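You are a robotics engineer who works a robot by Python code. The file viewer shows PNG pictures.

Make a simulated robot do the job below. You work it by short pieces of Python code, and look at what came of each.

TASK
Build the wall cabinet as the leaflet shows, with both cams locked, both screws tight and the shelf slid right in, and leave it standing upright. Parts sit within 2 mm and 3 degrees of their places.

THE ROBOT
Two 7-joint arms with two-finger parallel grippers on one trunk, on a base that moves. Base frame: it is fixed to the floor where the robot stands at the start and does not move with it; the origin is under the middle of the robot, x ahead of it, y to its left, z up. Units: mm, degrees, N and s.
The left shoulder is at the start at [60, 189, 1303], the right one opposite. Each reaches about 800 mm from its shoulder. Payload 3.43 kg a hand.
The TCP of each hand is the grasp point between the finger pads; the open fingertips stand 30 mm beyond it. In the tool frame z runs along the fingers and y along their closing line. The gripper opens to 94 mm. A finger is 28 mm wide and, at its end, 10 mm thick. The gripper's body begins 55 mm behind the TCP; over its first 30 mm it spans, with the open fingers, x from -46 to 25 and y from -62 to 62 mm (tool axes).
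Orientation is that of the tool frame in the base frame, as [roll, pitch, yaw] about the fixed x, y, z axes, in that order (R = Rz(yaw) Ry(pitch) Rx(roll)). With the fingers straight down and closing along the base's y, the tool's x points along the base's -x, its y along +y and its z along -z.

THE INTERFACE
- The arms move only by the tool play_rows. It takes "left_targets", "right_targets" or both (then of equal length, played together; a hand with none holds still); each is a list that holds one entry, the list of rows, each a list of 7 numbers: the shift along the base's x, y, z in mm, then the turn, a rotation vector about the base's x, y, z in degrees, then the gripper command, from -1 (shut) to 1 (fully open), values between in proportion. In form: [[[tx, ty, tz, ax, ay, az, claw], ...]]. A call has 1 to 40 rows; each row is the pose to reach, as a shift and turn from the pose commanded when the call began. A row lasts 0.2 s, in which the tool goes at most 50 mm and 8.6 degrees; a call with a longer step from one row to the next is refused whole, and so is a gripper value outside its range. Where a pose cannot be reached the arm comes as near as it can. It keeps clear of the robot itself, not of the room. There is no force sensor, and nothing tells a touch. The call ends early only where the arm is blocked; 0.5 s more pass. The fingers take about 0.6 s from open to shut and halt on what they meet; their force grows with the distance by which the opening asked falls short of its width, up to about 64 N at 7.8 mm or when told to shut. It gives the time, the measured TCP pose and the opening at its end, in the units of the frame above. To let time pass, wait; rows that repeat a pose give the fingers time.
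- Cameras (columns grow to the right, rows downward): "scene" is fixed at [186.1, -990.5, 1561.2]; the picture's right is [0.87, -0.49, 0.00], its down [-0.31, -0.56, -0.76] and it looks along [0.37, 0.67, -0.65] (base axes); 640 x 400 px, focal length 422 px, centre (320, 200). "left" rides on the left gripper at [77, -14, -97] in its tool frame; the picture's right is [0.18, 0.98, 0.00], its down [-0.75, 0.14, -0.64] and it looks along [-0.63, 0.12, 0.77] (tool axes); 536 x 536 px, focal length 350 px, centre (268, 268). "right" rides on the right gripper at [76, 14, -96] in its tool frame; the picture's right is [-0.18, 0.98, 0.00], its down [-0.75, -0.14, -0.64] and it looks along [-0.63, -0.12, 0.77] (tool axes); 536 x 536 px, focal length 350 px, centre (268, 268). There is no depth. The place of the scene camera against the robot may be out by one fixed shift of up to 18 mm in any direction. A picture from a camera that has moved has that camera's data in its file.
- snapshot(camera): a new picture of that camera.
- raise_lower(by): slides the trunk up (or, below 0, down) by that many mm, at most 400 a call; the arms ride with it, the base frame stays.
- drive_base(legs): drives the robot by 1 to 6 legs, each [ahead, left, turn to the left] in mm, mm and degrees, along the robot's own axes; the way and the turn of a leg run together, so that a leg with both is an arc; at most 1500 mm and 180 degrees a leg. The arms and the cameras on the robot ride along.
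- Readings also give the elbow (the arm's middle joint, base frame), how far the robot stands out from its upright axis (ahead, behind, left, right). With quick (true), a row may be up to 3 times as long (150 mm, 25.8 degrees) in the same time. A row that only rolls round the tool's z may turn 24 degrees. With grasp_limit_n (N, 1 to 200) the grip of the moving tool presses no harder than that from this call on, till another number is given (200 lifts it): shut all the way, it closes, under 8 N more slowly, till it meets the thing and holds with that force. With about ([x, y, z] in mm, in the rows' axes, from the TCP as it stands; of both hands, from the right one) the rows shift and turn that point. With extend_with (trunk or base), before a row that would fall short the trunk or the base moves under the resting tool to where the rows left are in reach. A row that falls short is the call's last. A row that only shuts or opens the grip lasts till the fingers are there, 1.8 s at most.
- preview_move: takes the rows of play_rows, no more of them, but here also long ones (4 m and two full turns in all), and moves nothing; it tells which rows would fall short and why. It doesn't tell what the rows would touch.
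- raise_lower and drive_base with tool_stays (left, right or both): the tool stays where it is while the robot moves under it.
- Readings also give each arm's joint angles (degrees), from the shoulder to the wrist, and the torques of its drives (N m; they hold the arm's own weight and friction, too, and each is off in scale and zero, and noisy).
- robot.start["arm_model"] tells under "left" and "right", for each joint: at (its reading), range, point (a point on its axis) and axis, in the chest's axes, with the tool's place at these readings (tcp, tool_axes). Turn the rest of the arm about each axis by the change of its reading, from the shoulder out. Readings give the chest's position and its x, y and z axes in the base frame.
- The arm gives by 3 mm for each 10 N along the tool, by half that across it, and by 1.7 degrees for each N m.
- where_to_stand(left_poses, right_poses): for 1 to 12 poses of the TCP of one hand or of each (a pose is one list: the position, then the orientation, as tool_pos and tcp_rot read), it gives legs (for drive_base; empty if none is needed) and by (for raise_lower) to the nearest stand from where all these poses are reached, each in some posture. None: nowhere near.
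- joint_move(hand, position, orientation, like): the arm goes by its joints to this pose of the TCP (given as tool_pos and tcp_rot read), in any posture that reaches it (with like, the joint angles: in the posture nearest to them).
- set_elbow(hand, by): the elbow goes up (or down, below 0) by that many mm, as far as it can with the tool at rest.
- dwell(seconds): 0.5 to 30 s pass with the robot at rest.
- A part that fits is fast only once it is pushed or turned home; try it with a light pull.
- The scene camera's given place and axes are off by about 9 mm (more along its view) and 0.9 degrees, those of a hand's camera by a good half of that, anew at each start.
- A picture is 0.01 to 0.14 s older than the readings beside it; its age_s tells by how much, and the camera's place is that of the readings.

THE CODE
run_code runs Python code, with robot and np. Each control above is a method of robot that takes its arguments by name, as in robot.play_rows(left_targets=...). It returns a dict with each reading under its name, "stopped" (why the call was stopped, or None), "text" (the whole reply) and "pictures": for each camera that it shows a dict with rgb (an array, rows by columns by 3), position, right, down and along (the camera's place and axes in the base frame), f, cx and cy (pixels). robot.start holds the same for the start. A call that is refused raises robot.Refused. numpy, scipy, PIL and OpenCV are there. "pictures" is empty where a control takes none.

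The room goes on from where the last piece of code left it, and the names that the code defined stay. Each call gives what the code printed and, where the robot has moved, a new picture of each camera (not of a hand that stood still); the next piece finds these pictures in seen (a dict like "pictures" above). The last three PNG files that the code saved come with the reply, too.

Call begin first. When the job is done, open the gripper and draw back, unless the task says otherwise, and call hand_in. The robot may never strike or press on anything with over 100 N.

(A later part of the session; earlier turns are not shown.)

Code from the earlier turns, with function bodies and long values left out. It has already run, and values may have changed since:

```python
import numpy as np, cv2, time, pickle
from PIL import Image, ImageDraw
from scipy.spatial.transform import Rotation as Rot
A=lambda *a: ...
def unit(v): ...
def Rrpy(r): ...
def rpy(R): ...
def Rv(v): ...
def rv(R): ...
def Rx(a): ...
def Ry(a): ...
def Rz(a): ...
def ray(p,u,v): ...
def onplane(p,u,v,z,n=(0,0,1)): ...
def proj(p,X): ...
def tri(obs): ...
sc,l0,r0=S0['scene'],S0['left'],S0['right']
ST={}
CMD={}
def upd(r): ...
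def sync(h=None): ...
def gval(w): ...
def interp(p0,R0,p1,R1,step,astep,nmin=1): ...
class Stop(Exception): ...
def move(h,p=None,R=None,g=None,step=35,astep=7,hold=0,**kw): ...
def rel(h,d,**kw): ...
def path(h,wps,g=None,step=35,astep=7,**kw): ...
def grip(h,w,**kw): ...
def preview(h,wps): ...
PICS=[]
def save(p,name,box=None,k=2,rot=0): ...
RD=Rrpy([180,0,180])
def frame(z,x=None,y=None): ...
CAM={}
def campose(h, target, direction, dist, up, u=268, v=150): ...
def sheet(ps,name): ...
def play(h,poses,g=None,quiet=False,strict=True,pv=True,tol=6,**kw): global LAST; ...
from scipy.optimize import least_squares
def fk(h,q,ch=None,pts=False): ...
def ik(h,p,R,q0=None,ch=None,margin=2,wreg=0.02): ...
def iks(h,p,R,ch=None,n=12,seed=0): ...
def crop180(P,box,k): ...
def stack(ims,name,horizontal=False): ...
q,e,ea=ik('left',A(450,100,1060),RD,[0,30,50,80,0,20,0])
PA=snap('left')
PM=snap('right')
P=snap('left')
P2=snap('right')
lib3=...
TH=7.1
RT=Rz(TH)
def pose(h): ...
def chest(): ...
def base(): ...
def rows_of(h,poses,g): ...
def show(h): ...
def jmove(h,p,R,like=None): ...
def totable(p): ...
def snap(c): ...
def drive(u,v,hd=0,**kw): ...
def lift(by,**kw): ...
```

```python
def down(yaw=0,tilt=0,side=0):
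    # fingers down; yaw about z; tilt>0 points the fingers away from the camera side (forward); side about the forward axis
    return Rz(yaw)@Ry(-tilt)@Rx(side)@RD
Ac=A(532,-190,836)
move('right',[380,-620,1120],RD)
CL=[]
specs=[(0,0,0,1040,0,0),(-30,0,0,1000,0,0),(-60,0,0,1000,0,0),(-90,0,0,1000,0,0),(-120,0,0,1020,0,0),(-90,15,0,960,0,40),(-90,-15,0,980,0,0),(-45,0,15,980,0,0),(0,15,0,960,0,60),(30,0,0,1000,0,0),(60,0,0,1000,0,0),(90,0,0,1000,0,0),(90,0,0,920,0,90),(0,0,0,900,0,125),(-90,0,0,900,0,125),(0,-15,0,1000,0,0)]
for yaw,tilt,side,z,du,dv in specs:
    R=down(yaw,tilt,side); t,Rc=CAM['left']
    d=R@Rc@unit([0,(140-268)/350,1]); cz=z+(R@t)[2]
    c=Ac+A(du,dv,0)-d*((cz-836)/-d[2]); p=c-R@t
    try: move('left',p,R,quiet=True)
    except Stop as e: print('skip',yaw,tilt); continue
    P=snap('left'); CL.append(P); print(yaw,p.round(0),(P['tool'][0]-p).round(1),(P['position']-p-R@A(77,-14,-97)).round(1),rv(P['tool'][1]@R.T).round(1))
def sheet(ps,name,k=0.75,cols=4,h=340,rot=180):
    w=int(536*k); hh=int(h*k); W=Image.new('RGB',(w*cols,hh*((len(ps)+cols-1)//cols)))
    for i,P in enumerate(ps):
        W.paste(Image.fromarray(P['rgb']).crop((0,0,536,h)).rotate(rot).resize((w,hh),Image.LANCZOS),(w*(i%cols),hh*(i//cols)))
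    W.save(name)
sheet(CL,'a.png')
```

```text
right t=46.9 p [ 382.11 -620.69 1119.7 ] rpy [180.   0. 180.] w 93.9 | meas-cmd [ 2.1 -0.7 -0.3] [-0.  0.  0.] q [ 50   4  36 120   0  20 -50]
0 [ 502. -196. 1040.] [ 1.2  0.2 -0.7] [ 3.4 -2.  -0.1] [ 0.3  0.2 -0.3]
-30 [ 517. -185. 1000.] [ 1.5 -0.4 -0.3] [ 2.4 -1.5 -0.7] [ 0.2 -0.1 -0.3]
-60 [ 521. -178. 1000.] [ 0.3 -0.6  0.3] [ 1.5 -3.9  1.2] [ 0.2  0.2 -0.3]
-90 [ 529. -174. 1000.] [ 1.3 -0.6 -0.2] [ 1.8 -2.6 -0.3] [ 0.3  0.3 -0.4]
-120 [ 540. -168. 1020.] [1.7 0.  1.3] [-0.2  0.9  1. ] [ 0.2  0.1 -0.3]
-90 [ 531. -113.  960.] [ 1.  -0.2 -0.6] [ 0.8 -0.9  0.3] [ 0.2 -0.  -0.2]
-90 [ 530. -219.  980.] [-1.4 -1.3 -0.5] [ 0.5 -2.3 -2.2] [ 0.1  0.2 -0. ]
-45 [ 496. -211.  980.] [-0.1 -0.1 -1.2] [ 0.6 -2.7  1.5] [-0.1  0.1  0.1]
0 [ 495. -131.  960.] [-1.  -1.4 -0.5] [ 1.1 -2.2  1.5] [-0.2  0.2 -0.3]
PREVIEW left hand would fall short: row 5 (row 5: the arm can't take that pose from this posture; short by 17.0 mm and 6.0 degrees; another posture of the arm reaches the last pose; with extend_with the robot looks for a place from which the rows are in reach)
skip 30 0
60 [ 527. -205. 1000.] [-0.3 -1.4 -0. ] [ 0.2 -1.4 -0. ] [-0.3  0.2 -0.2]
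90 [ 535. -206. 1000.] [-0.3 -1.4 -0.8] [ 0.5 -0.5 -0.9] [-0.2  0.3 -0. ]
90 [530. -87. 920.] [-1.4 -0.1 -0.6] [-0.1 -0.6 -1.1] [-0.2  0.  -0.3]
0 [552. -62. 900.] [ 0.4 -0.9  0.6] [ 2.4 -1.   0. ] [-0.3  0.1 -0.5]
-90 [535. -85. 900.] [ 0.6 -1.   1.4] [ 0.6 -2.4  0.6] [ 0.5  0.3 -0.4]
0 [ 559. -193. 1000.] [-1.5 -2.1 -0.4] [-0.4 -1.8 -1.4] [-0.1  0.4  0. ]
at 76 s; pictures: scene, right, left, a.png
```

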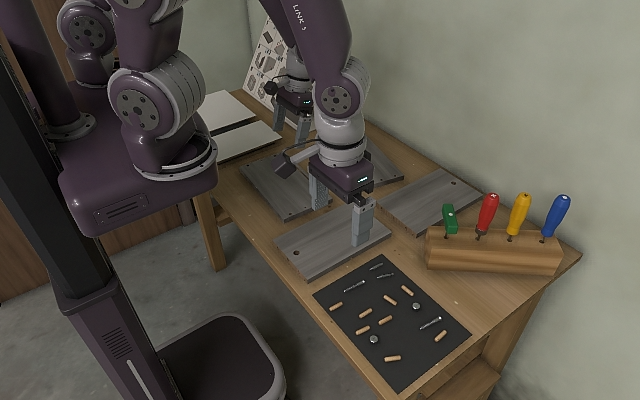

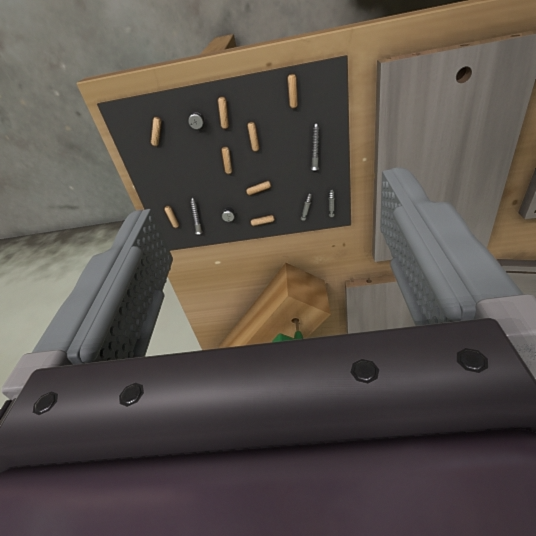

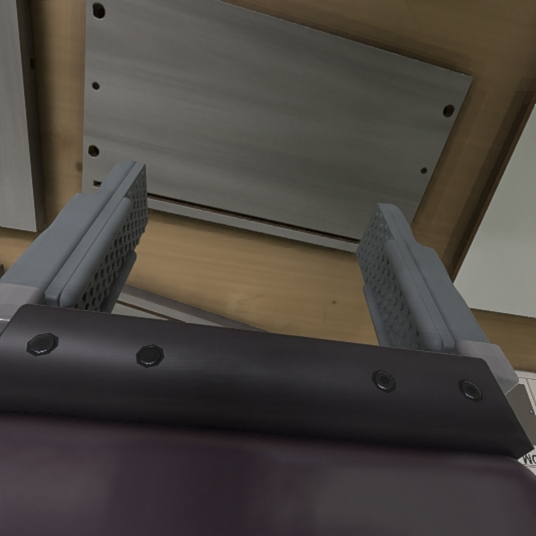

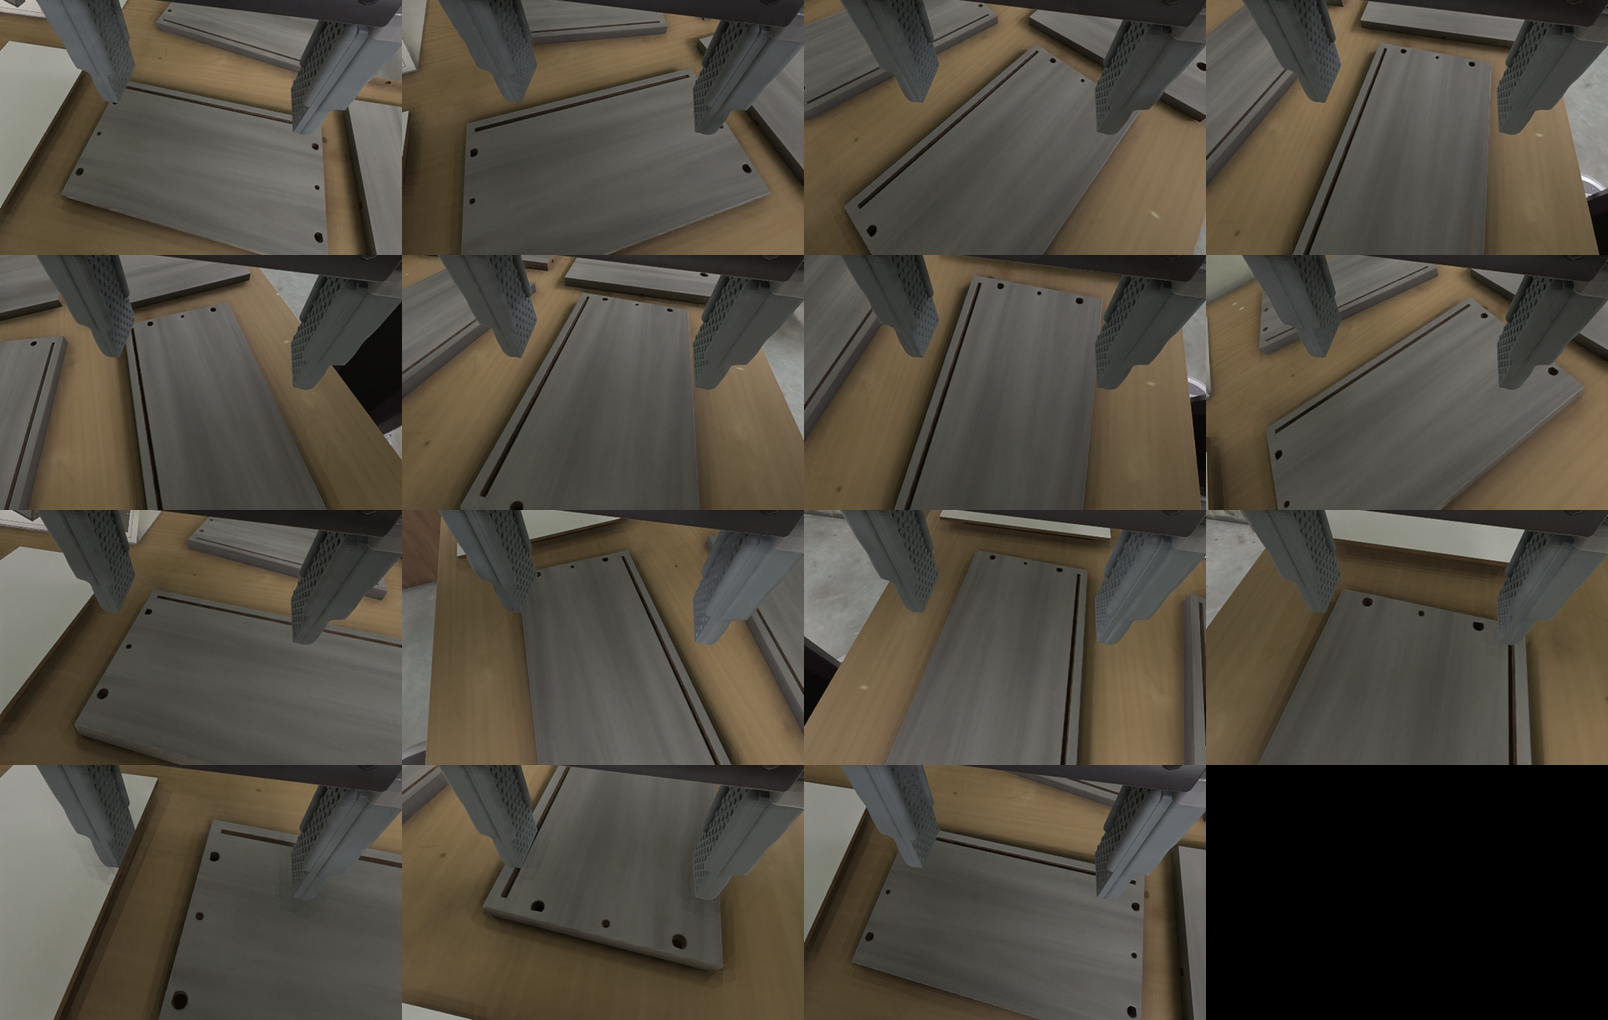

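```python
move('left',[450,80,1100],RD)
CR=[]
specs=[(0,0,0,1060,0,0),(30,0,0,1040,0,0),(60,0,0,1040,0,0),(90,0,0,1060,0,0),(120,0,0,1020,0,0),(90,15,0,1000,0,-40),(90,0,0,900,0,-125),(45,0,-15,1000,0,-40),(0,15,0,960,0,-60),(0,0,0,900,0,-125),(-30,0,0,1000,0,-20),(-60,0,0,1040,0,0),(-90,0,0,1060,0,0),(-90,0,0,920,0,-90),(-45,-10,0,980,0,-90),(0,-12,0,1000,0,-30)]
move('right',[450,-300,1100],RD)
for yaw,tilt,side,z,du,dv in specs:
    R=down(yaw,tilt,side); t,Rc=CAM['right']
    d=R@Rc@unit([0,(140-268)/350,1]); cz=z+(R@t)[2]
    c=Ac+A(du,dv,0)-d*((cz-836)/-d[2]); p=c-R@t
    try: move('right',p,R,quiet=True)
    except Stop as e: print('skip',yaw,tilt); continue
    P=snap('right'); CR.append(P); print(yaw,p.round(0),(P['tool'][0]-p).round(1),(P['position']-p-R@A(76,14,-96)).round(1),rv(P['tool'][1]@R.T).round(1))
sheet(CR,'a.png')
```

```text
left t=78.2 p [ 448.53   75.94 1099.  ] rpy [-179.8   -0.5  179.8] w 94.1 | meas-cmd [-1.5 -4.1 -1. ] [-0.2  0.5 -0.2] q [ 26   4  38 118   0  21 -26]
right t=81.4 p [ 453.89 -300.91 1099.1 ] rpy [-179.8   -0.1  179.9] w 93.9 | meas-cmd [ 3.9 -0.9 -0.9] [-0.2  0.1 -0.1] q [-26  13  22 128   0  18  26]
0 [ 495. -183. 1060.] [ 0.1 -2.3 -2. ] [ 0.3 -0.7 -0.6] [-0.3  0.2  0. ]
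30 [ 504. -200. 1040.] [ 1.3 -2.   0.8] [1.9 0.6 1. ] [ 0.1  0.3 -0. ]
60 [ 513. -213. 1040.] [-0.1 -1.1  1.7] [1.9 0.4 1.2] [-0.1  0.2 -0.2]
90 [ 525. -227. 1060.] [ 3.1 -0.1  0.1] [3.3 0.2 0.7] [ 0.   0.2 -0.2]
120 [ 540. -211. 1020.] [ 2.3 -0.8 -0.2] [ 2.8  1.  -0.4] [ 0.1  0.  -0.2]
90 [ 529. -294. 1000.] [-0.8 -0.2  0.9] [-0.2  0.5 -0.4] [ 0.1 -0.1 -0. ]
90 [ 536. -295.  900.] [-0.   2.8 -1.1] [ 1.3  0.3 -1.3] [ 0.4 -0.1 -0. ]
45 [ 486. -209. 1000.] [ 0.3  1.3 -1.1] [-0.4  1.1 -0.1] [ 0.4 -0.3  0.1]
0 [ 496. -250.  960.] [-0.6  3.5 -1.3] [-1.   4.6 -2.5] [ 0.2 -0.4 -0. ]
0 [ 552. -319.  900.] [-1.   2.7 -1.2] [-2.2  2.4 -2.3] [ 0.3 -0.4  0.2]
-30 [ 520. -200. 1000.] [-1.3  3.4  0. ] [-1.   5.1 -1.2] [-0.3 -0.7 -0.1]
-60 [ 522. -162. 1040.] [-1.2  3.5 -1.5] [-1.2  5.7 -2.5] [-0.2 -0.9 -0.1]
-90 [ 539. -153. 1060.] [-0.6  3.6 -2.7] [-0.9  5.5 -1.9] [-0.3 -0.3 -0.1]
-90 [ 529. -293.  920.] [-3.2  0.9 -2.5] [-2.3  2.  -2.5] [ 0.  -0.2  0.1]
-45 [ 545. -291.  980.] [-2.9  2.6 -1. ] [-1.6  3.5 -0.8] [-0.1 -0.3  0.2]
0 [ 551. -218. 1000.] [-1.4  0.1 -0.9] [-3.   1.5 -1.5] [ 0.1 -0.1  0.3]
at 109 s; pictures: scene, right, left, a.png
```

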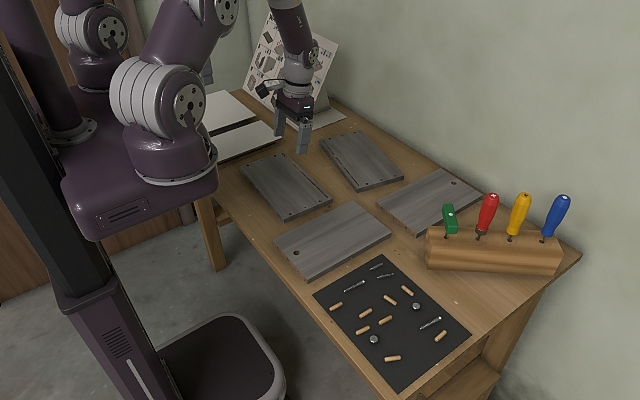

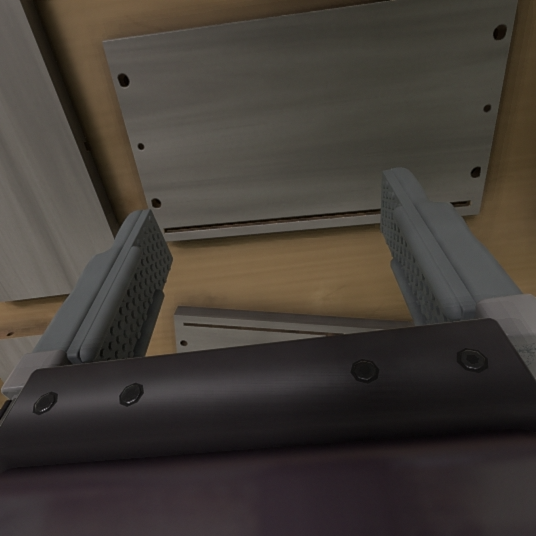

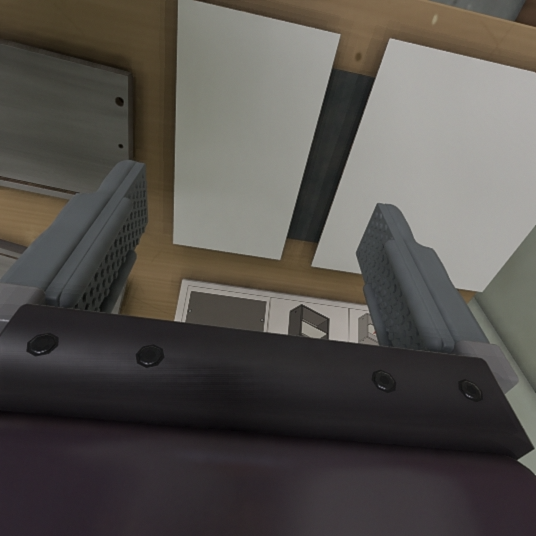

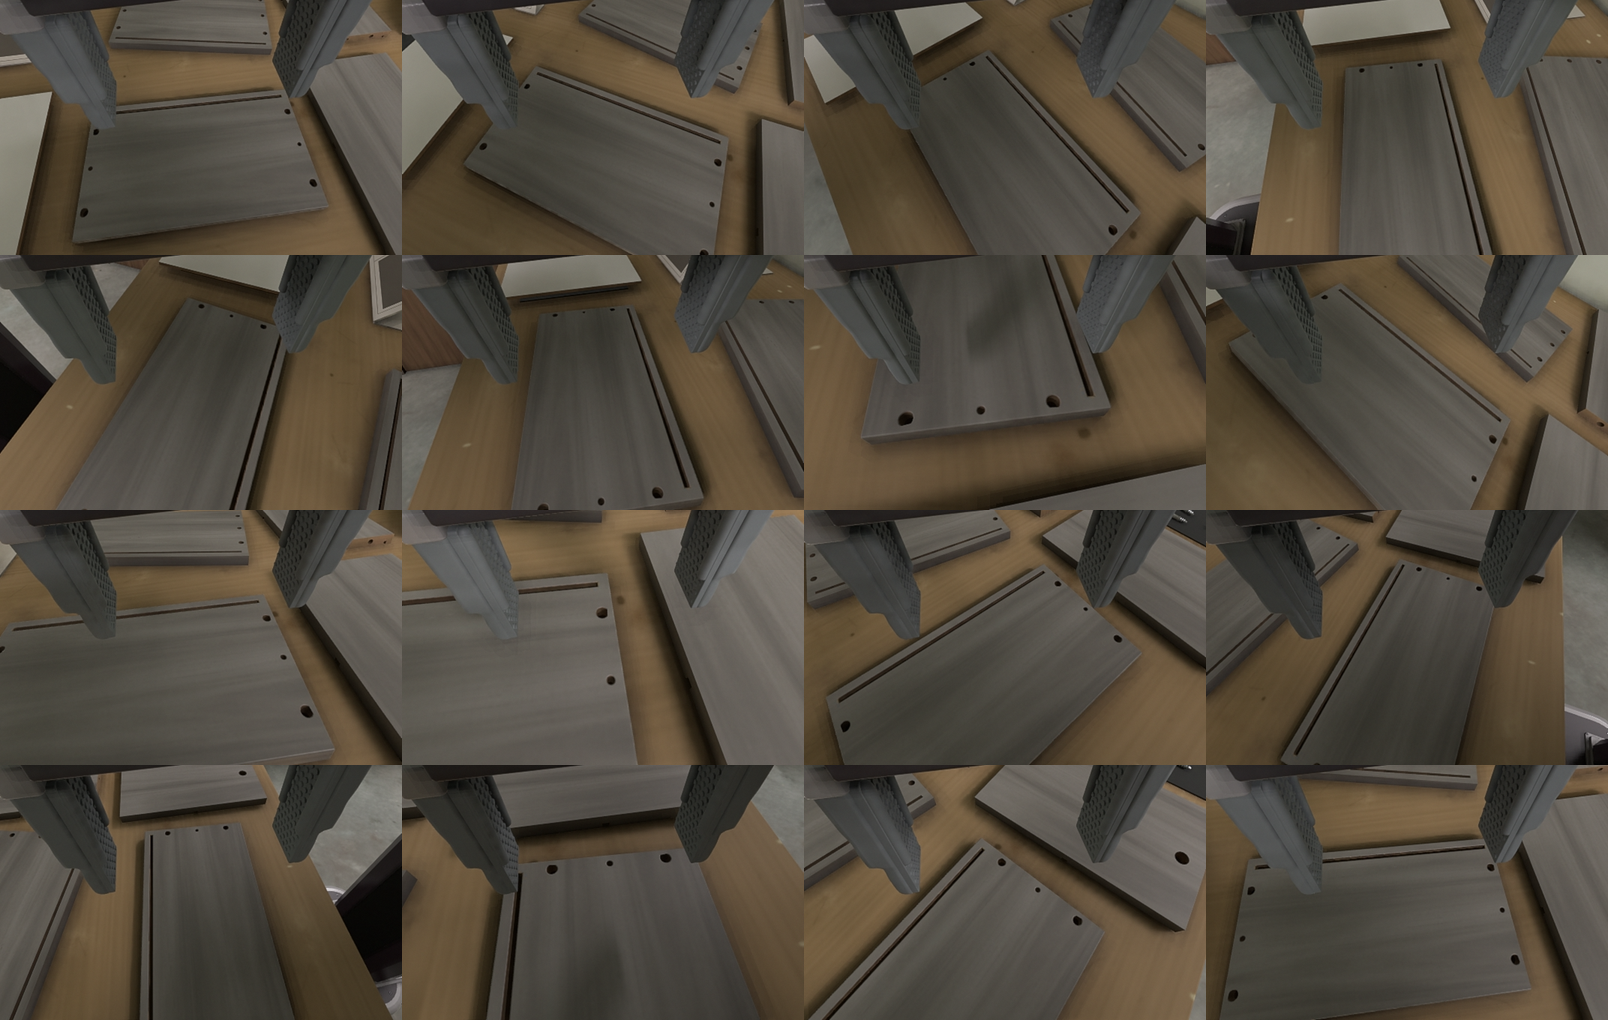

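```python
lib4 = r'''
from scipy import ndimage as ndi
def ortho(P,O,e1,e2,w,h,res,interp=cv2.INTER_CUBIC):
    # picture of the plane through O (centre); columns along e1, rows along e2; res mm/px
    nx=int(round(w/res)); ny=int(round(h/res))
    a=(np.arange(nx)-(nx-1)/2)*res; b=(np.arange(ny)-(ny-1)/2)*res
    X=A(O)+a[None,:,None]*A(e1)+b[:,None,None]*A(e2)
    uv=proj(P,X).astype(np.float32)
    return cv2.remap(P['rgb'],uv[...,0]-0.5,uv[...,1]-0.5,interp)
def top(P,c,w,h,res,grid=0):
    # view from above: up = +u, right = -v
    im=ortho(P,c,(0,-1,0),(-1,0,0),w,h,res)
    if grid:
        im=im.copy(); H,W=im.shape[:2]
        for v in np.arange(np.ceil((c[1]-w/2)/grid)*grid,c[1]+w/2,grid):
            x=int(round((c[1]-v)/res+(W-1)/2)); cv2.line(im,(x,0),(x,H),(0,255,255),1) if False else None
            for u in np.arange(np.ceil((c[0]-h/2)/grid)*grid,c[0]+h/2,grid):
                y=int(round((c[0]-u)/res+(H-1)/2)); cv2.drawMarker(im,(x,y),(0,255,255),cv2.MARKER_CROSS,5,1)
                if abs(v-np.ceil((c[1]-w/2)/grid)*grid)<1e-6: cv2.putText(im,'%d'%u,(2,y+4),0,0.4,(255,255,0),1)
            cv2.putText(im,'%d'%v,(x-14,12),0,0.4,(255,255,0),1)
    return im
def circle(P,X,r,n=(0,0,1),search=4,res=0.1,e1=None,sign=1,rr=0.0):
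    # find a dark disc of radius r near X in the plane with normal n; returns point, score, radius
    n=unit(n); e1=unit(np.cross(n,[0,1,0]) if abs(n[1])<0.9 else np.cross(n,[1,0,0])); e2=np.cross(n,e1)
    S=2*(r+search+2.5); im=ortho(P,X,e1,e2,S,S,res).astype(np.float32)
    g=np.log(im[...,1]*0.4+im[...,2]*0.6+8); best=None
    for r_ in (np.arange(r-rr,r+rr+1e-6,0.1) if rr else [r]):
        m=int((r_+2)/res); yy,xx=np.mgrid[-m:m+1,-m:m+1]*res; d=np.hypot(xx,yy)-r_
        k=(d*np.exp(-d**2/(2*0.45**2))).astype(np.float32); k[k>0]/=k[k>0].sum(); k[k<0]/=-k[k<0].sum()
        c=cv2.filter2D(g,-1,k*sign); H=c.shape[0]; yy,xx=(np.mgrid[:H,:H]-(H-1)/2)*res
        c[np.hypot(xx,yy)>search]=-9; i=np.unravel_index(c.argmax(),c.shape)
        if best is None or c[i]>best[1]: best=(A(X)+e1*xx[i]+e2*yy[i],float(c[i]),r_)
    return best
'''
open('lib4.py','w').write(lib4); exec(lib4)
ims=[top(CR[0],Ac,320,200,0.4,20),top(CL[0],Ac,320,200,0.4,20)]
stack(ims,'a.png')
stack([top(CL[12],A(532,-65,836),40,160,0.15),top(CL[13],A(532,-65,836),40,160,0.15),top(CR[6],A(532,-315,836),40,160,0.15),top(CR[9],A(532,-315,836),40,160,0.15),top(CR[13],A(532,-315,836),40,160,0.15)],'b.png',True)
```

```text
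at 109 s; pictures: a.png, b.png
```

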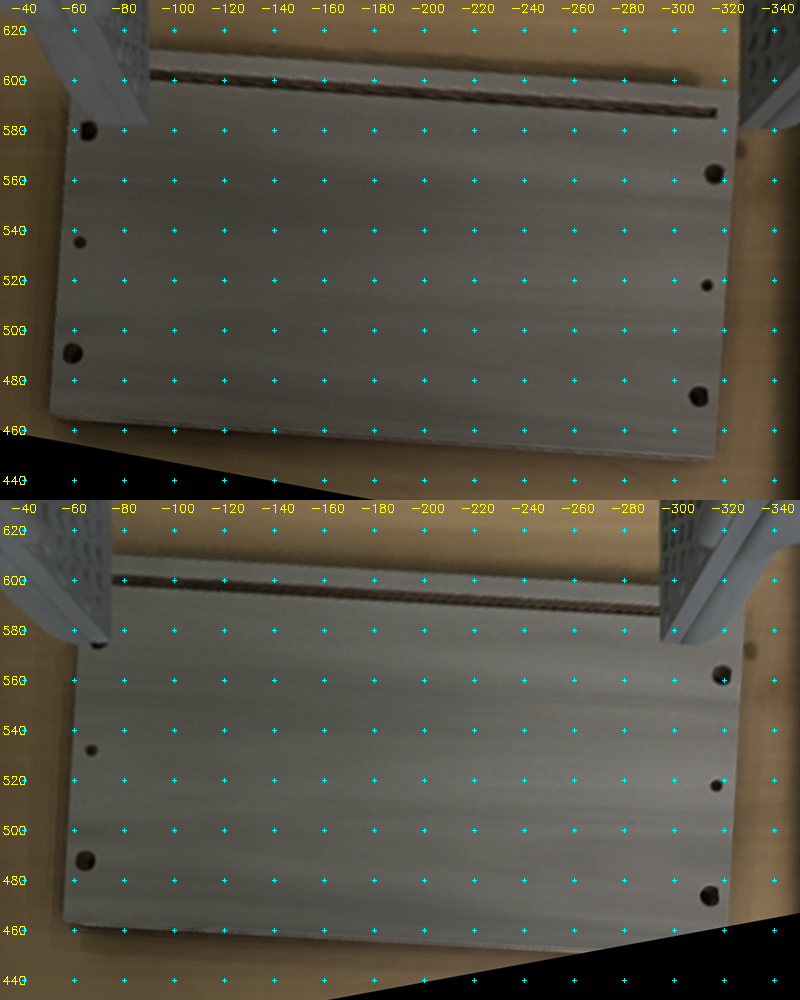

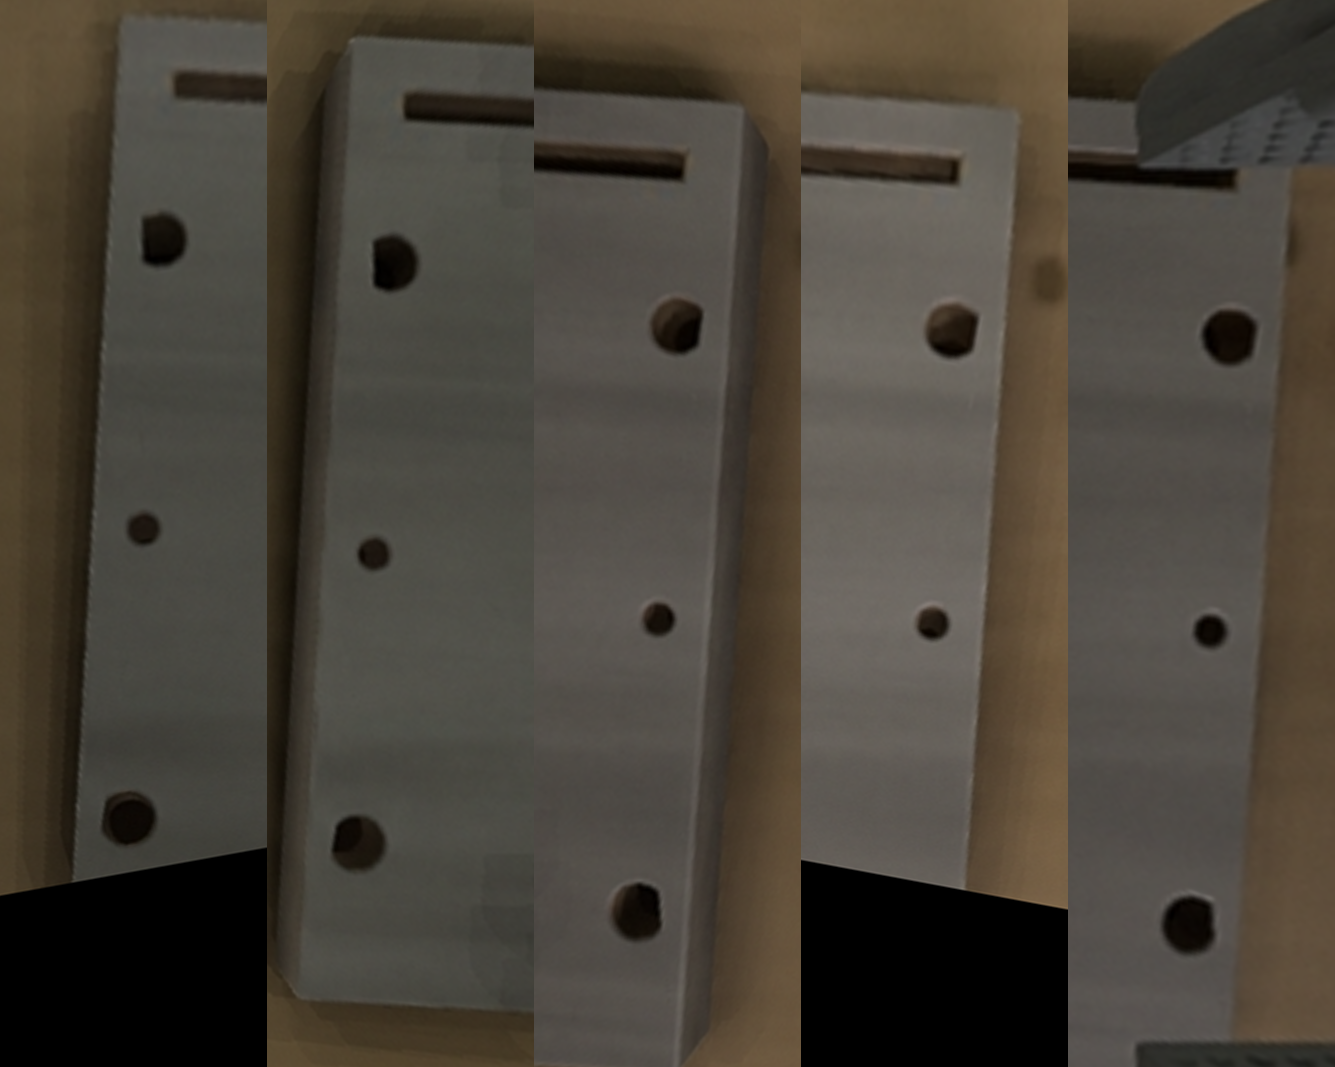

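```python
def gmask(h):
    m=np.zeros((536,536),np.uint8)
    if h=='left':
        polys=[[(0,275),(72,190),(100,188),(120,157),(150,158),(152,232),(118,305),(0,305)],[(377,199),(402,203),(420,240),(440,248),(490,338),(536,370),(536,380),(375,345),(353,255)],[(0,298),(500,348),(536,400),(536,536),(0,536)]]
    else:
        polys=[[(125,208),(152,205),(177,258),(150,360),(10,360),(88,255),(110,245)],[(378,166),(408,163),(434,197),(452,198),(508,290),(536,290),(536,330),(412,330),(378,235)],[(0,365),(500,312),(536,320),(536,536),(0,536)]]
    for p in polys: cv2.fillPoly(m,[np.array(p,np.int32)],1)
    return cv2.dilate(m,np.ones((7,7),np.uint8))
GM={h:gmask(h) for h in ('left','right')}
def vis(P,X,r=4):
    uv=proj(P,X); k=r*350/max(1,(A(X)-P['position'])@P['along'])
    if (A(X)-P['position'])@P['along']<10: return False
    if not(k+1<uv[0]<535-k and k+1<uv[1]<535-k): return False
    return not GM[P['cam']][int(uv[1]),int(uv[0])]
H0=[(A(490,-62,836),4),(A(534,-64.5,836),2.5),(A(578,-67.5,836),4),(A(474,-312,836),4),(A(518,-315,836),2.5),(A(562,-317.5,836),4)]
OBS=[]
for i,P in enumerate(CL+CR):
    s=''
    for j,(X,r) in enumerate(H0):
        if vis(P,X,r+2):
            Y,sc_,_=circle(P,X,r,search=6.5)
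            if sc_>0.12 and vis(P,Y,r+1): OBS.append((i,j,proj(P,Y))); s+=' %d:(%.1f,%.1f|%.2f)'%(j,Y[0]-X[0],Y[1]-X[1],sc_)
    print(i,s)
```

```text
0  0:(-2.4,-2.0|0.92) 1:(-2.1,-2.2|0.58) 3:(-0.4,-2.2|1.15) 4:(-0.2,-1.6|0.88) 5:(0.1,-1.4|0.85)
1  1:(-4.0,-3.2|0.90) 2:(-4.0,-3.0|0.89) 3:(-3.1,-1.4|1.13)
2  2:(-4.2,-2.0|1.11) 4:(-3.2,-0.4|0.70) 5:(-3.0,-0.4|0.73)
3  3:(-3.4,0.6|0.85) 4:(-3.5,1.1|0.65) 5:(-3.1,1.1|0.71)
4  3:(-3.9,4.6|0.74) 4:(-4.2,4.9|0.68) 5:(-3.6,4.9|0.79)
5  3:(-3.4,2.4|0.62) 4:(-3.5,3.4|0.50) 5:(-3.2,3.1|0.54)
6  3:(-1.9,2.8|1.06) 4:(-2.5,3.1|0.85) 5:(-2.2,3.1|0.93)
7  1:(-3.9,-1.3|0.91) 2:(-3.5,-1.0|0.94) 5:(-2.5,0.1|0.78)
8  0:(-1.8,-2.8|1.09) 1:(-1.5,-2.5|0.90) 2:(-1.5,-2.2|0.76)
9  1:(0.0,-3.2|0.59) 2:(0.4,-2.2|0.65)
10  0:(0.8,-1.2|0.65) 1:(0.8,-1.2|0.56) 2:(0.5,-0.8|0.69)
11  0:(2.6,-0.0|0.97) 1:(2.2,-0.0|0.83) 2:(1.8,0.5|1.08)
12  0:(-0.6,-2.2|1.09) 1:(-1.4,-2.0|0.88) 2:(-1.9,-1.5|0.93)
13  0:(-4.4,3.2|1.06) 1:(-5.0,3.5|0.95) 2:(-5.4,3.6|1.01)
14  0:(-3.4,-3.0|1.02) 1:(-3.4,-3.2|0.74) 3:(-2.1,-1.1|1.34) 4:(-2.5,-0.6|1.02) 5:(-2.4,-0.9|1.12)
15  0:(0.6,3.0|1.07) 1:(1.0,2.5|0.76) 3:(-0.6,2.1|1.05) 4:(-0.1,2.1|0.79) 5:(0.5,1.9|0.81)
16  0:(1.9,4.1|0.93) 2:(3.0,3.3|0.71) 4:(0.9,3.4|0.96) 5:(1.5,3.1|1.03)
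17  1:(2.0,4.1|0.65) 2:(2.5,4.1|0.69) 5:(1.0,2.9|1.16)
18  0:(0.6,4.9|0.68) 1:(1.2,4.4|0.60) 2:(1.8,4.6|0.60)
19  0:(-0.4,4.8|0.68) 1:(-0.2,4.5|0.65) 2:(0.4,3.9|0.70)
20  0:(-0.6,4.6|0.50) 1:(-0.5,4.5|0.37) 2:(0.1,3.8|0.48) 5:(-0.9,3.6|1.10)
21  3:(1.2,1.6|1.11) 4:(1.0,1.4|1.10) 5:(1.1,1.1|1.06)
22  2:(2.4,3.5|0.63) 4:(0.2,2.6|0.94) 5:(0.9,2.4|0.94)
23  3:(1.8,1.1|1.27) 4:(2.5,1.1|0.96) 5:(3.4,0.6|0.86)
24  4:(0.5,0.2|1.12) 5:(0.5,-0.1|1.11)
25  2:(2.2,0.0|1.17) 3:(0.4,1.1|1.11) 4:(0.6,0.9|0.83) 5:(1.0,0.6|0.89)
26  4:(-0.8,0.9|0.60) 5:(-0.1,0.4|0.74)
27  3:(-4.6,-0.1|0.74) 4:(-3.9,-0.9|0.61) 5:(-3.2,-1.1|0.77)
28  3:(-0.8,-1.1|1.40) 4:(-0.8,-1.4|1.28) 5:(-0.5,-1.8|1.42)
29  3:(-0.2,-0.6|1.30) 4:(0.0,-0.8|1.04) 5:(0.5,-1.1|1.17)
30  0:(1.8,0.8|1.17) 1:(1.9,0.2|0.88) 2:(2.1,0.0|0.98) 3:(0.2,1.6|1.31) 4:(0.4,1.4|1.07)
at 109 s; pictures: none, as the robot has not moved
```

```python
ALL=CL+CR
NOM={}
for h,ps,t in (('left',CL,A(77,-14,-97)),('right',CR,A(76,14,-96))):
    ts=np.array([P['tool'][1].T@(P['position']-P['tool'][0]) for P in ps])
    Rs=Rot.from_matrix([P['tool'][1].T@np.stack([P['right'],P['down'],P['along']],1) for P in ps])
    print(h,ts.mean(0),ts.std(0),(Rs*Rs.mean().inv()).as_rotvec(degrees=True).std(0)); NOM[h]=(ts.mean(0),Rs.mean().as_matrix())
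def toolof(P,mode):
    h=P['cam']
    if mode=='cmd': return P['cmd']
    if mode=='tool': return P['tool']
    if mode=='fk': return fk(h,P['q'][h],P['chest'])
    Rc=np.stack([P['right'],P['down'],P['along']],1); R=Rc@NOM[h][1].T; p=P['position']-R@NOM[h][0]
    if mode=='cam': return p,R
    return (p+P['tool'][0])/2, Rv(rv(R@P['tool'][1].T)/2)@P['tool'][1]
def holesA(x):
    c=A(x[:3]); R=Rz(x[3]); L,s=x[4],x[5]
    return [c+R@A(a*s,b*L/2,0) for b in (1,-1) for a in (-1,0,1)]
def runba(mode,perpic=False,sp=1.0,sa=0.2,verbose=True):
    T=[toolof(P,mode) for P in ALL]; n=len(ALL)
    def f(x,parts=False):
        H=holesA(x[:6]); r=[]; cams=[]
        for i,P in enumerate(ALL):
            k=0 if P['cam']=='left' else 1; p,R=T[i]
            if mode=='cmd': p=p+x[18+6*k:21+6*k]; R=Rv(x[21+6*k:24+6*k])@R
            if perpic: p=p+x[31+6*i:34+6*i]; R=Rv(x[34+6*i:37+6*i])@R
            t,Rc=NOM[P['cam']]; cams.append((p+R@(t+x[6+6*k:9+6*k]),R@Rv(x[9+6*k:12+6*k])@Rc))
        for i,j,uv in OBS:
            c,Rc=cams[i]; d=Rc.T@(H[j]-c); r+=list(268+(349.9+x[30])*d[:2]/d[2]-uv)
        r=np.array(r)
        if parts: return r
        pr=[x[6:9]/5,x[9:12]/0.6,x[12:15]/5,x[15:18]/0.6,x[18:30]/2,[x[30]/0.01]]
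        if perpic: pr.append((x[31:].reshape(n,6)/A(sp,sp,sp,sa,sa,sa)).ravel())
        return np.concatenate([r/(0.25 if perpic else 1.0)]+pr)
    x0=np.zeros(31+(6*n if perpic else 0)); x0[:6]=[526,-190,836,-3.7,250,44]
    s=least_squares(f,x0,max_nfev=15); x=s.x
    print(mode,perpic,'rms px %.2f'%f(x,True).std(),'cost %.1f'%s.cost,'panel',x[:6],'\n  L',x[6:12],'R',x[12:18], x[18:30] if mode=='cmd' else '')
    return x
for m in ('cmd','tool','cam','avg','fk'): runba(m)
```

```text
left [ 75.85 -14.85 -96.82] [1.01 0.95 1.11] [0.08 0.08 0.07]
right [ 75.99  14.58 -96.04] [1.09 1.26 0.8 ] [0.1  0.06 0.07]
cmd False rms px 1.60 cost 263.9 panel [ 525.88 -189.67  834.9    -3.32  254.98   45.24] 
  L [ 1.45  5.34 -4.65  0.15  0.16  0.91] R [ 4.13  2.24 -3.57  0.35  0.24  0.58] [-0.12 -1.3  -0.29 -0.21 -0.51  0.69  0.12  1.3   0.29 -0.21 -0.63  1.19]
tool False rms px 0.92 cost 87.7 panel [ 524.47 -188.57  835.92   -3.61  252.95   44.77] 
  L [ 2.04  4.09 -3.27  0.13 -0.25  0.28] R [ 4.76  0.32 -2.22  0.08 -0.22 -0.39] 
cam False rms px 0.93 cost 90.5 panel [ 525.21 -188.53  838.94   -3.48  253.09   44.93] 
  L [ 0.72  4.13 -7.82  0.12  0.08  0.19] R [ 1.77  1.44 -6.47  0.38  0.32 -0.44] 
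avg False rms px 0.75 cost 58.2 panel [ 524.84 -188.55  837.44   -3.55  253.     44.84] 
  L [ 1.36  4.1  -5.53  0.12 -0.08  0.23] R [ 3.25  0.88 -4.32  0.23  0.05 -0.42] 
fk False rms px 0.89 cost 81.7 panel [ 523.52 -187.33  835.86   -3.4   255.4    45.33] 
  L [ 1.78  3.54 -5.6   0.02  0.11  0.15] R [ 3.65 -1.42 -5.37 -0.08  0.16 -0.57]
at 109 s; pictures: none, as the robot has not moved
```

```python
xb=runba('avg',True)
HA=holesA(xb[:6]); print(np.array(HA))
HE={'left':(NOM['left'][0]+xb[6:9],Rv(xb[9:12])@NOM['left'][1]),'right':(NOM['right'][0]+xb[12:15],Rv(xb[15:18])@NOM['right'][1])}
def withpose(P,p,R):
    Q=dict(P); t,Rc=HE[P['cam']]; M=R@Rc
    Q['position']=p+R@t; Q['right'],Q['down'],Q['along']=M[:,0],M[:,1],M[:,2]; Q['est']=(p,R); return Q
def cal(P): return withpose(P,*toolof(P,'avg'))
move('right',[536,-300,900],down(90))
log=[]
steps=[(0,0,0)]*2+[(0.5,0,0)]*5+[(-0.5,0,0)]*5+[(0,0.5,0)]*5+[(0,-0.5,0)]*5+[(0,0,-2)]*3+[(0,0,20),(0,0,-20)]
for d in steps:
    rel('right',d,quiet=True); m1=pose('right')[0]
    P=snap('right'); Q=withpose(P,*P['cmd'])
    Y=np.array([circle(Q,HA[j],r,search=5,res=0.05)[0]-HA[j] for j,r in ((3,4),(4,2.5),(5,4))])
    print(d,'true-cmd',(-Y.mean(0))[:2],'scale %.2f'%(Y[2,0]-Y[0,0]),'tool-cmd',(m1-P['cmd'][0]).round(1),(P['tool'][0]-P['cmd'][0]).round(1),'cam-cmd',(toolof(P,'cam')[0]-P['cmd'][0]).round(1),'t',ST['time'])
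```

```text
avg True rms px 0.11 cost 31.6 panel [ 524.68 -188.44  836.26   -3.56  253.28   44.95] 
  L [ 1.67  4.42 -4.9   0.16 -0.06  0.31] R [ 3.13  0.14 -2.95  0.05  0.05 -0.36] 
[[ 487.68  -59.25  836.26]
 [ 532.55  -62.04  836.26]
 [ 577.41  -64.83  836.26]
 [ 471.96 -312.04  836.26]
 [ 516.82 -314.83  836.26]
 [ 561.69 -317.63  836.26]]
right t=111.9 p [ 534.45 -298.95  897.3 ] rpy [179.7   0.3 -89.8] w 93.9 | meas-cmd [-1.6  1.  -2.7] [0.3 0.3 0.2] q [-20  55  23  98   4   4 -74]
(0, 0, 0) true-cmd [-1.62  1.44] scale 0.50 tool-cmd [-1.6  1.4 -2.5] [-1.6  1.4 -2.5] cam-cmd [-1.3  1.7 -2.5] t 112.1
(0, 0, 0) true-cmd [-1.58  1.39] scale 0.50 tool-cmd [-1.5  1.3 -2.6] [-1.5  1.3 -2.6] cam-cmd [-1.2  1.7 -2.5] t 112.4
(0.5, 0, 0) true-cmd [-2.12  1.46] scale 0.50 tool-cmd [-2.1  1.4 -2.6] [-2.1  1.4 -2.6] cam-cmd [-1.7  1.7 -2.5] t 112.7
(0.5, 0, 0) true-cmd [-1.76  2.19] scale 0.40 tool-cmd [-2.2  2.6 -3.2] [-2.2  2.6 -3.2] cam-cmd [-0.6  1.5 -1.2] t 113.2
(0.5, 0, 0) true-cmd [-2.19  2.29] scale 0.35 tool-cmd [-2.7  2.6 -3.2] [-2.7  2.6 -3.2] cam-cmd [-1.2  1.5 -1.2] t 113.5
(0.5, 0, 0) true-cmd [-2.71  2.26] scale 0.35 tool-cmd [-3.2  2.5 -3.1] [-3.2  2.5 -3.1] cam-cmd [-1.6  1.4 -1.1] t 113.9
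(0.5, 0, 0) true-cmd [-1.88  2.61] scale 0.60 tool-cmd [-1.7  3.3 -2.9] [-1.7  3.3 -2.9] cam-cmd [-0.3  3.1 -2.4] t 114.4
(-0.5, 0, 0) true-cmd [-1.43  2.66] scale 0.60 tool-cmd [-1.3  3.3 -2.9] [-1.3  3.3 -2.9] cam-cmd [ 0.1  3.1 -2.4] t 114.7
(-0.5, 0, 0) true-cmd [-2.24  2.34] scale 0.45 tool-cmd [-2.9  2.2 -1.3] [-2.9  2.2 -1.3] cam-cmd [-0.9  2.5 -2.1] t 115.3
(-0.5, 0, 0) true-cmd [-1.93  2.79] scale 0.20 tool-cmd [-2.7  2.6 -0.9] [-2.7  2.6 -0.9] cam-cmd [-0.7  2.8 -1.7] t 115.8
(-0.5, 0, 0) true-cmd [-1.48  2.84] scale 0.20 tool-cmd [-2.2  2.6 -0.9] [-2.2  2.6 -0.9] cam-cmd [-0.2  2.9 -1.7] t 116.1
(-0.5, 0, 0) true-cmd [-2.07  2.49] scale 0.10 tool-cmd [-2.7  2.1 -2.5] [-2.7  2.1 -2.5] cam-cmd [-0.7  2.3 -0.6] t 116.6
(0, 0.5, 0) true-cmd [-2.08  3.32] scale -0.10 tool-cmd [-2.6  3.8 -1.8] [-2.6  3.8 -1.8] cam-cmd [-1.2  3.8 -0.5] t 117.2
(0, 0.5, 0) true-cmd [-2.02  2.96] scale 0.00 tool-cmd [-2.6  3.3 -1.8] [-2.6  3.3 -1.8] cam-cmd [-1.1  3.3 -0.5] t 117.5
(0, 0.5, 0) true-cmd [-2.01  2.39] scale -0.05 tool-cmd [-2.6  2.7 -1.8] [-2.6  2.7 -1.8] cam-cmd [-1.1  2.8 -0.5] t 117.8
(0, 0.5, 0) true-cmd [-2.49  2.07] scale 0.30 tool-cmd [-1.4  2.1 -1.2] [-1.4  2.1 -1.2] cam-cmd [-1.7  2.7  0.3] t 118.2
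(0, 0.5, 0) true-cmd [-2.46  2.91] scale 0.25 tool-cmd [-3.3  2.  -1.9] [-3.3  2.  -1.9] cam-cmd [-1.4  2.5 -1.1] t 118.8
(0, -0.5, 0) true-cmd [-2.68  2.34] scale 0.60 tool-cmd [-3.3  2.6 -2.6] [-3.3  2.6 -2.6] cam-cmd [-2.6  2.2 -1.6] t 119.4
(0, -0.5, 0) true-cmd [-2.41  2.89] scale 0.45 tool-cmd [-3.1  3.1 -2.4] [-3.1  3.1 -2.4] cam-cmd [-2.4  2.7 -1.3] t 119.7
(0, -0.5, 0) true-cmd [-2.71  2.56] scale 0.30 tool-cmd [-2.4  2.7 -1.7] [-2.4  2.7 -1.7] cam-cmd [-1.5  2.1 -2.6] t 120.2
(0, -0.5, 0) true-cmd [-2.74  3.01] scale 0.35 tool-cmd [-2.4  3.2 -1.7] [-2.4  3.2 -1.7] cam-cmd [-1.5  2.6 -2.6] t 120.5
(0, -0.5, 0) true-cmd [-1.59  2.56] scale 0.70 tool-cmd [-1.9  2.4 -1.9] [-1.9  2.4 -1.9] cam-cmd [-1.3  2.6 -2.9] t 120.9
(0, 0, -2) true-cmd [-2.46  2.66] scale 0.05 tool-cmd [-2.   1.3 -1.7] [-2.   1.3 -1.7] cam-cmd [-1.8  2.7 -0.4] t 121.4
(0, 0, -2) true-cmd [-1.92  2.14] scale 0.40 tool-cmd [-2.7  0.5 -2.5] [-2.7  0.5 -2.5] cam-cmd [-2.1  1.9 -2. ] t 122.0
(0, 0, -2) true-cmd [-1.81  2.11] scale 0.45 tool-cmd [-1.4  2.7 -1.8] [-1.4  2.7 -1.8] cam-cmd [-0.5  1.7 -1.9] t 122.5
(0, 0, 20) true-cmd [-2.23  2.39] scale 0.60 tool-cmd [-2.8  3.1 -2.2] [-2.8  3.1 -2.2] cam-cmd [-0.5  2.5 -1.5] t 123.3
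(0, 0, -20) true-cmd [-2.32  2.51] scale 0.60 tool-cmd [-3.1  2.2 -2.8] [-3.1  2.2 -2.8] cam-cmd [-1.8  2.5 -1.5] t 123.8
at 124 s; pictures: scene, right
```

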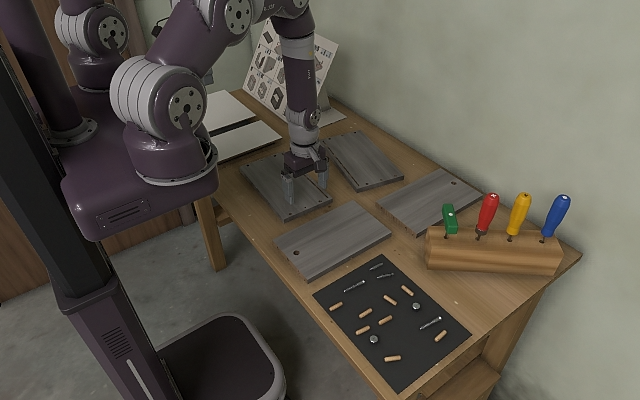

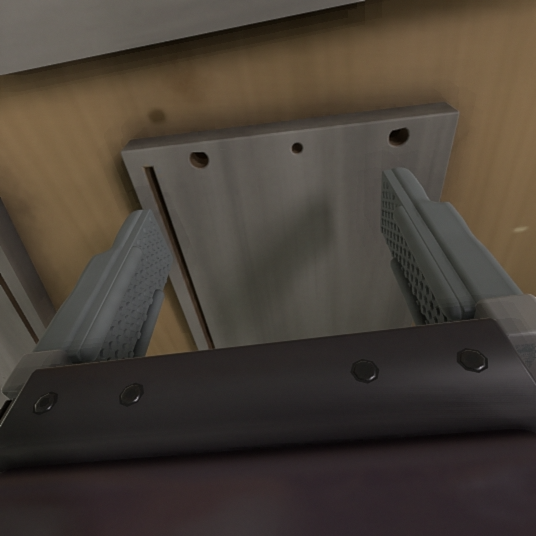

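```python
path('right',[([530,-330,980],None),([480,-640,980],down(0))])
M1=cal(snap('right'))
move('right',[545,-600,890],down(0)); M2=cal(snap('right'))
move('right',[450,-700,890],down(0)); M3=cal(snap('right'))
move('right',[545,-690,890],down(0)); M4=cal(snap('right'))
stack([top(M1,A(480,-675,826),290,230,0.25,20)],'a.png')
save(M2,'b.png',(130,30,400,230),5.5,180)
stack([top(M3,A(430,-700,833),60,60,0.08,10),top(M4,A(540,-670,833),60,60,0.08,10)],'c.png',True)
```

```text
right t=127.5 p [ 476.87 -639.85  980.7 ] rpy [179.5  -0.2 179.9] w 93.9 | meas-cmd [-3.1  0.2  0.7] [ 0.5  0.2 -0.1] q [ 40  42  19 108   1  11 -41]
right t=128.9 p [ 541.   -598.26  890.5 ] rpy [179.8  -0.3 180. ] w 93.9 | meas-cmd [-4.   1.7  0.5] [ 0.2  0.3 -0. ] q [ 29  60  19  91   1  10 -30]
right t=130.3 p [ 448.29 -697.76  890.1 ] rpy [ 179.7   -0.1 -179.8] w 93.9 | meas-cmd [-1.7  2.2  0.1] [0.3 0.1 0.2] q [ 50  59  21  93   1   8 -51]
right t=132.0 p [ 543.29 -687.52  887.4 ] rpy [ 179.7   -0.3 -179.9] w 93.9 | meas-cmd [-1.7  2.5 -2.6] [0.3 0.3 0.1] q [ 39  66  15  80   0  20 -40]
at 132 s; pictures: scene, right, a.png, b.png, c.png
```

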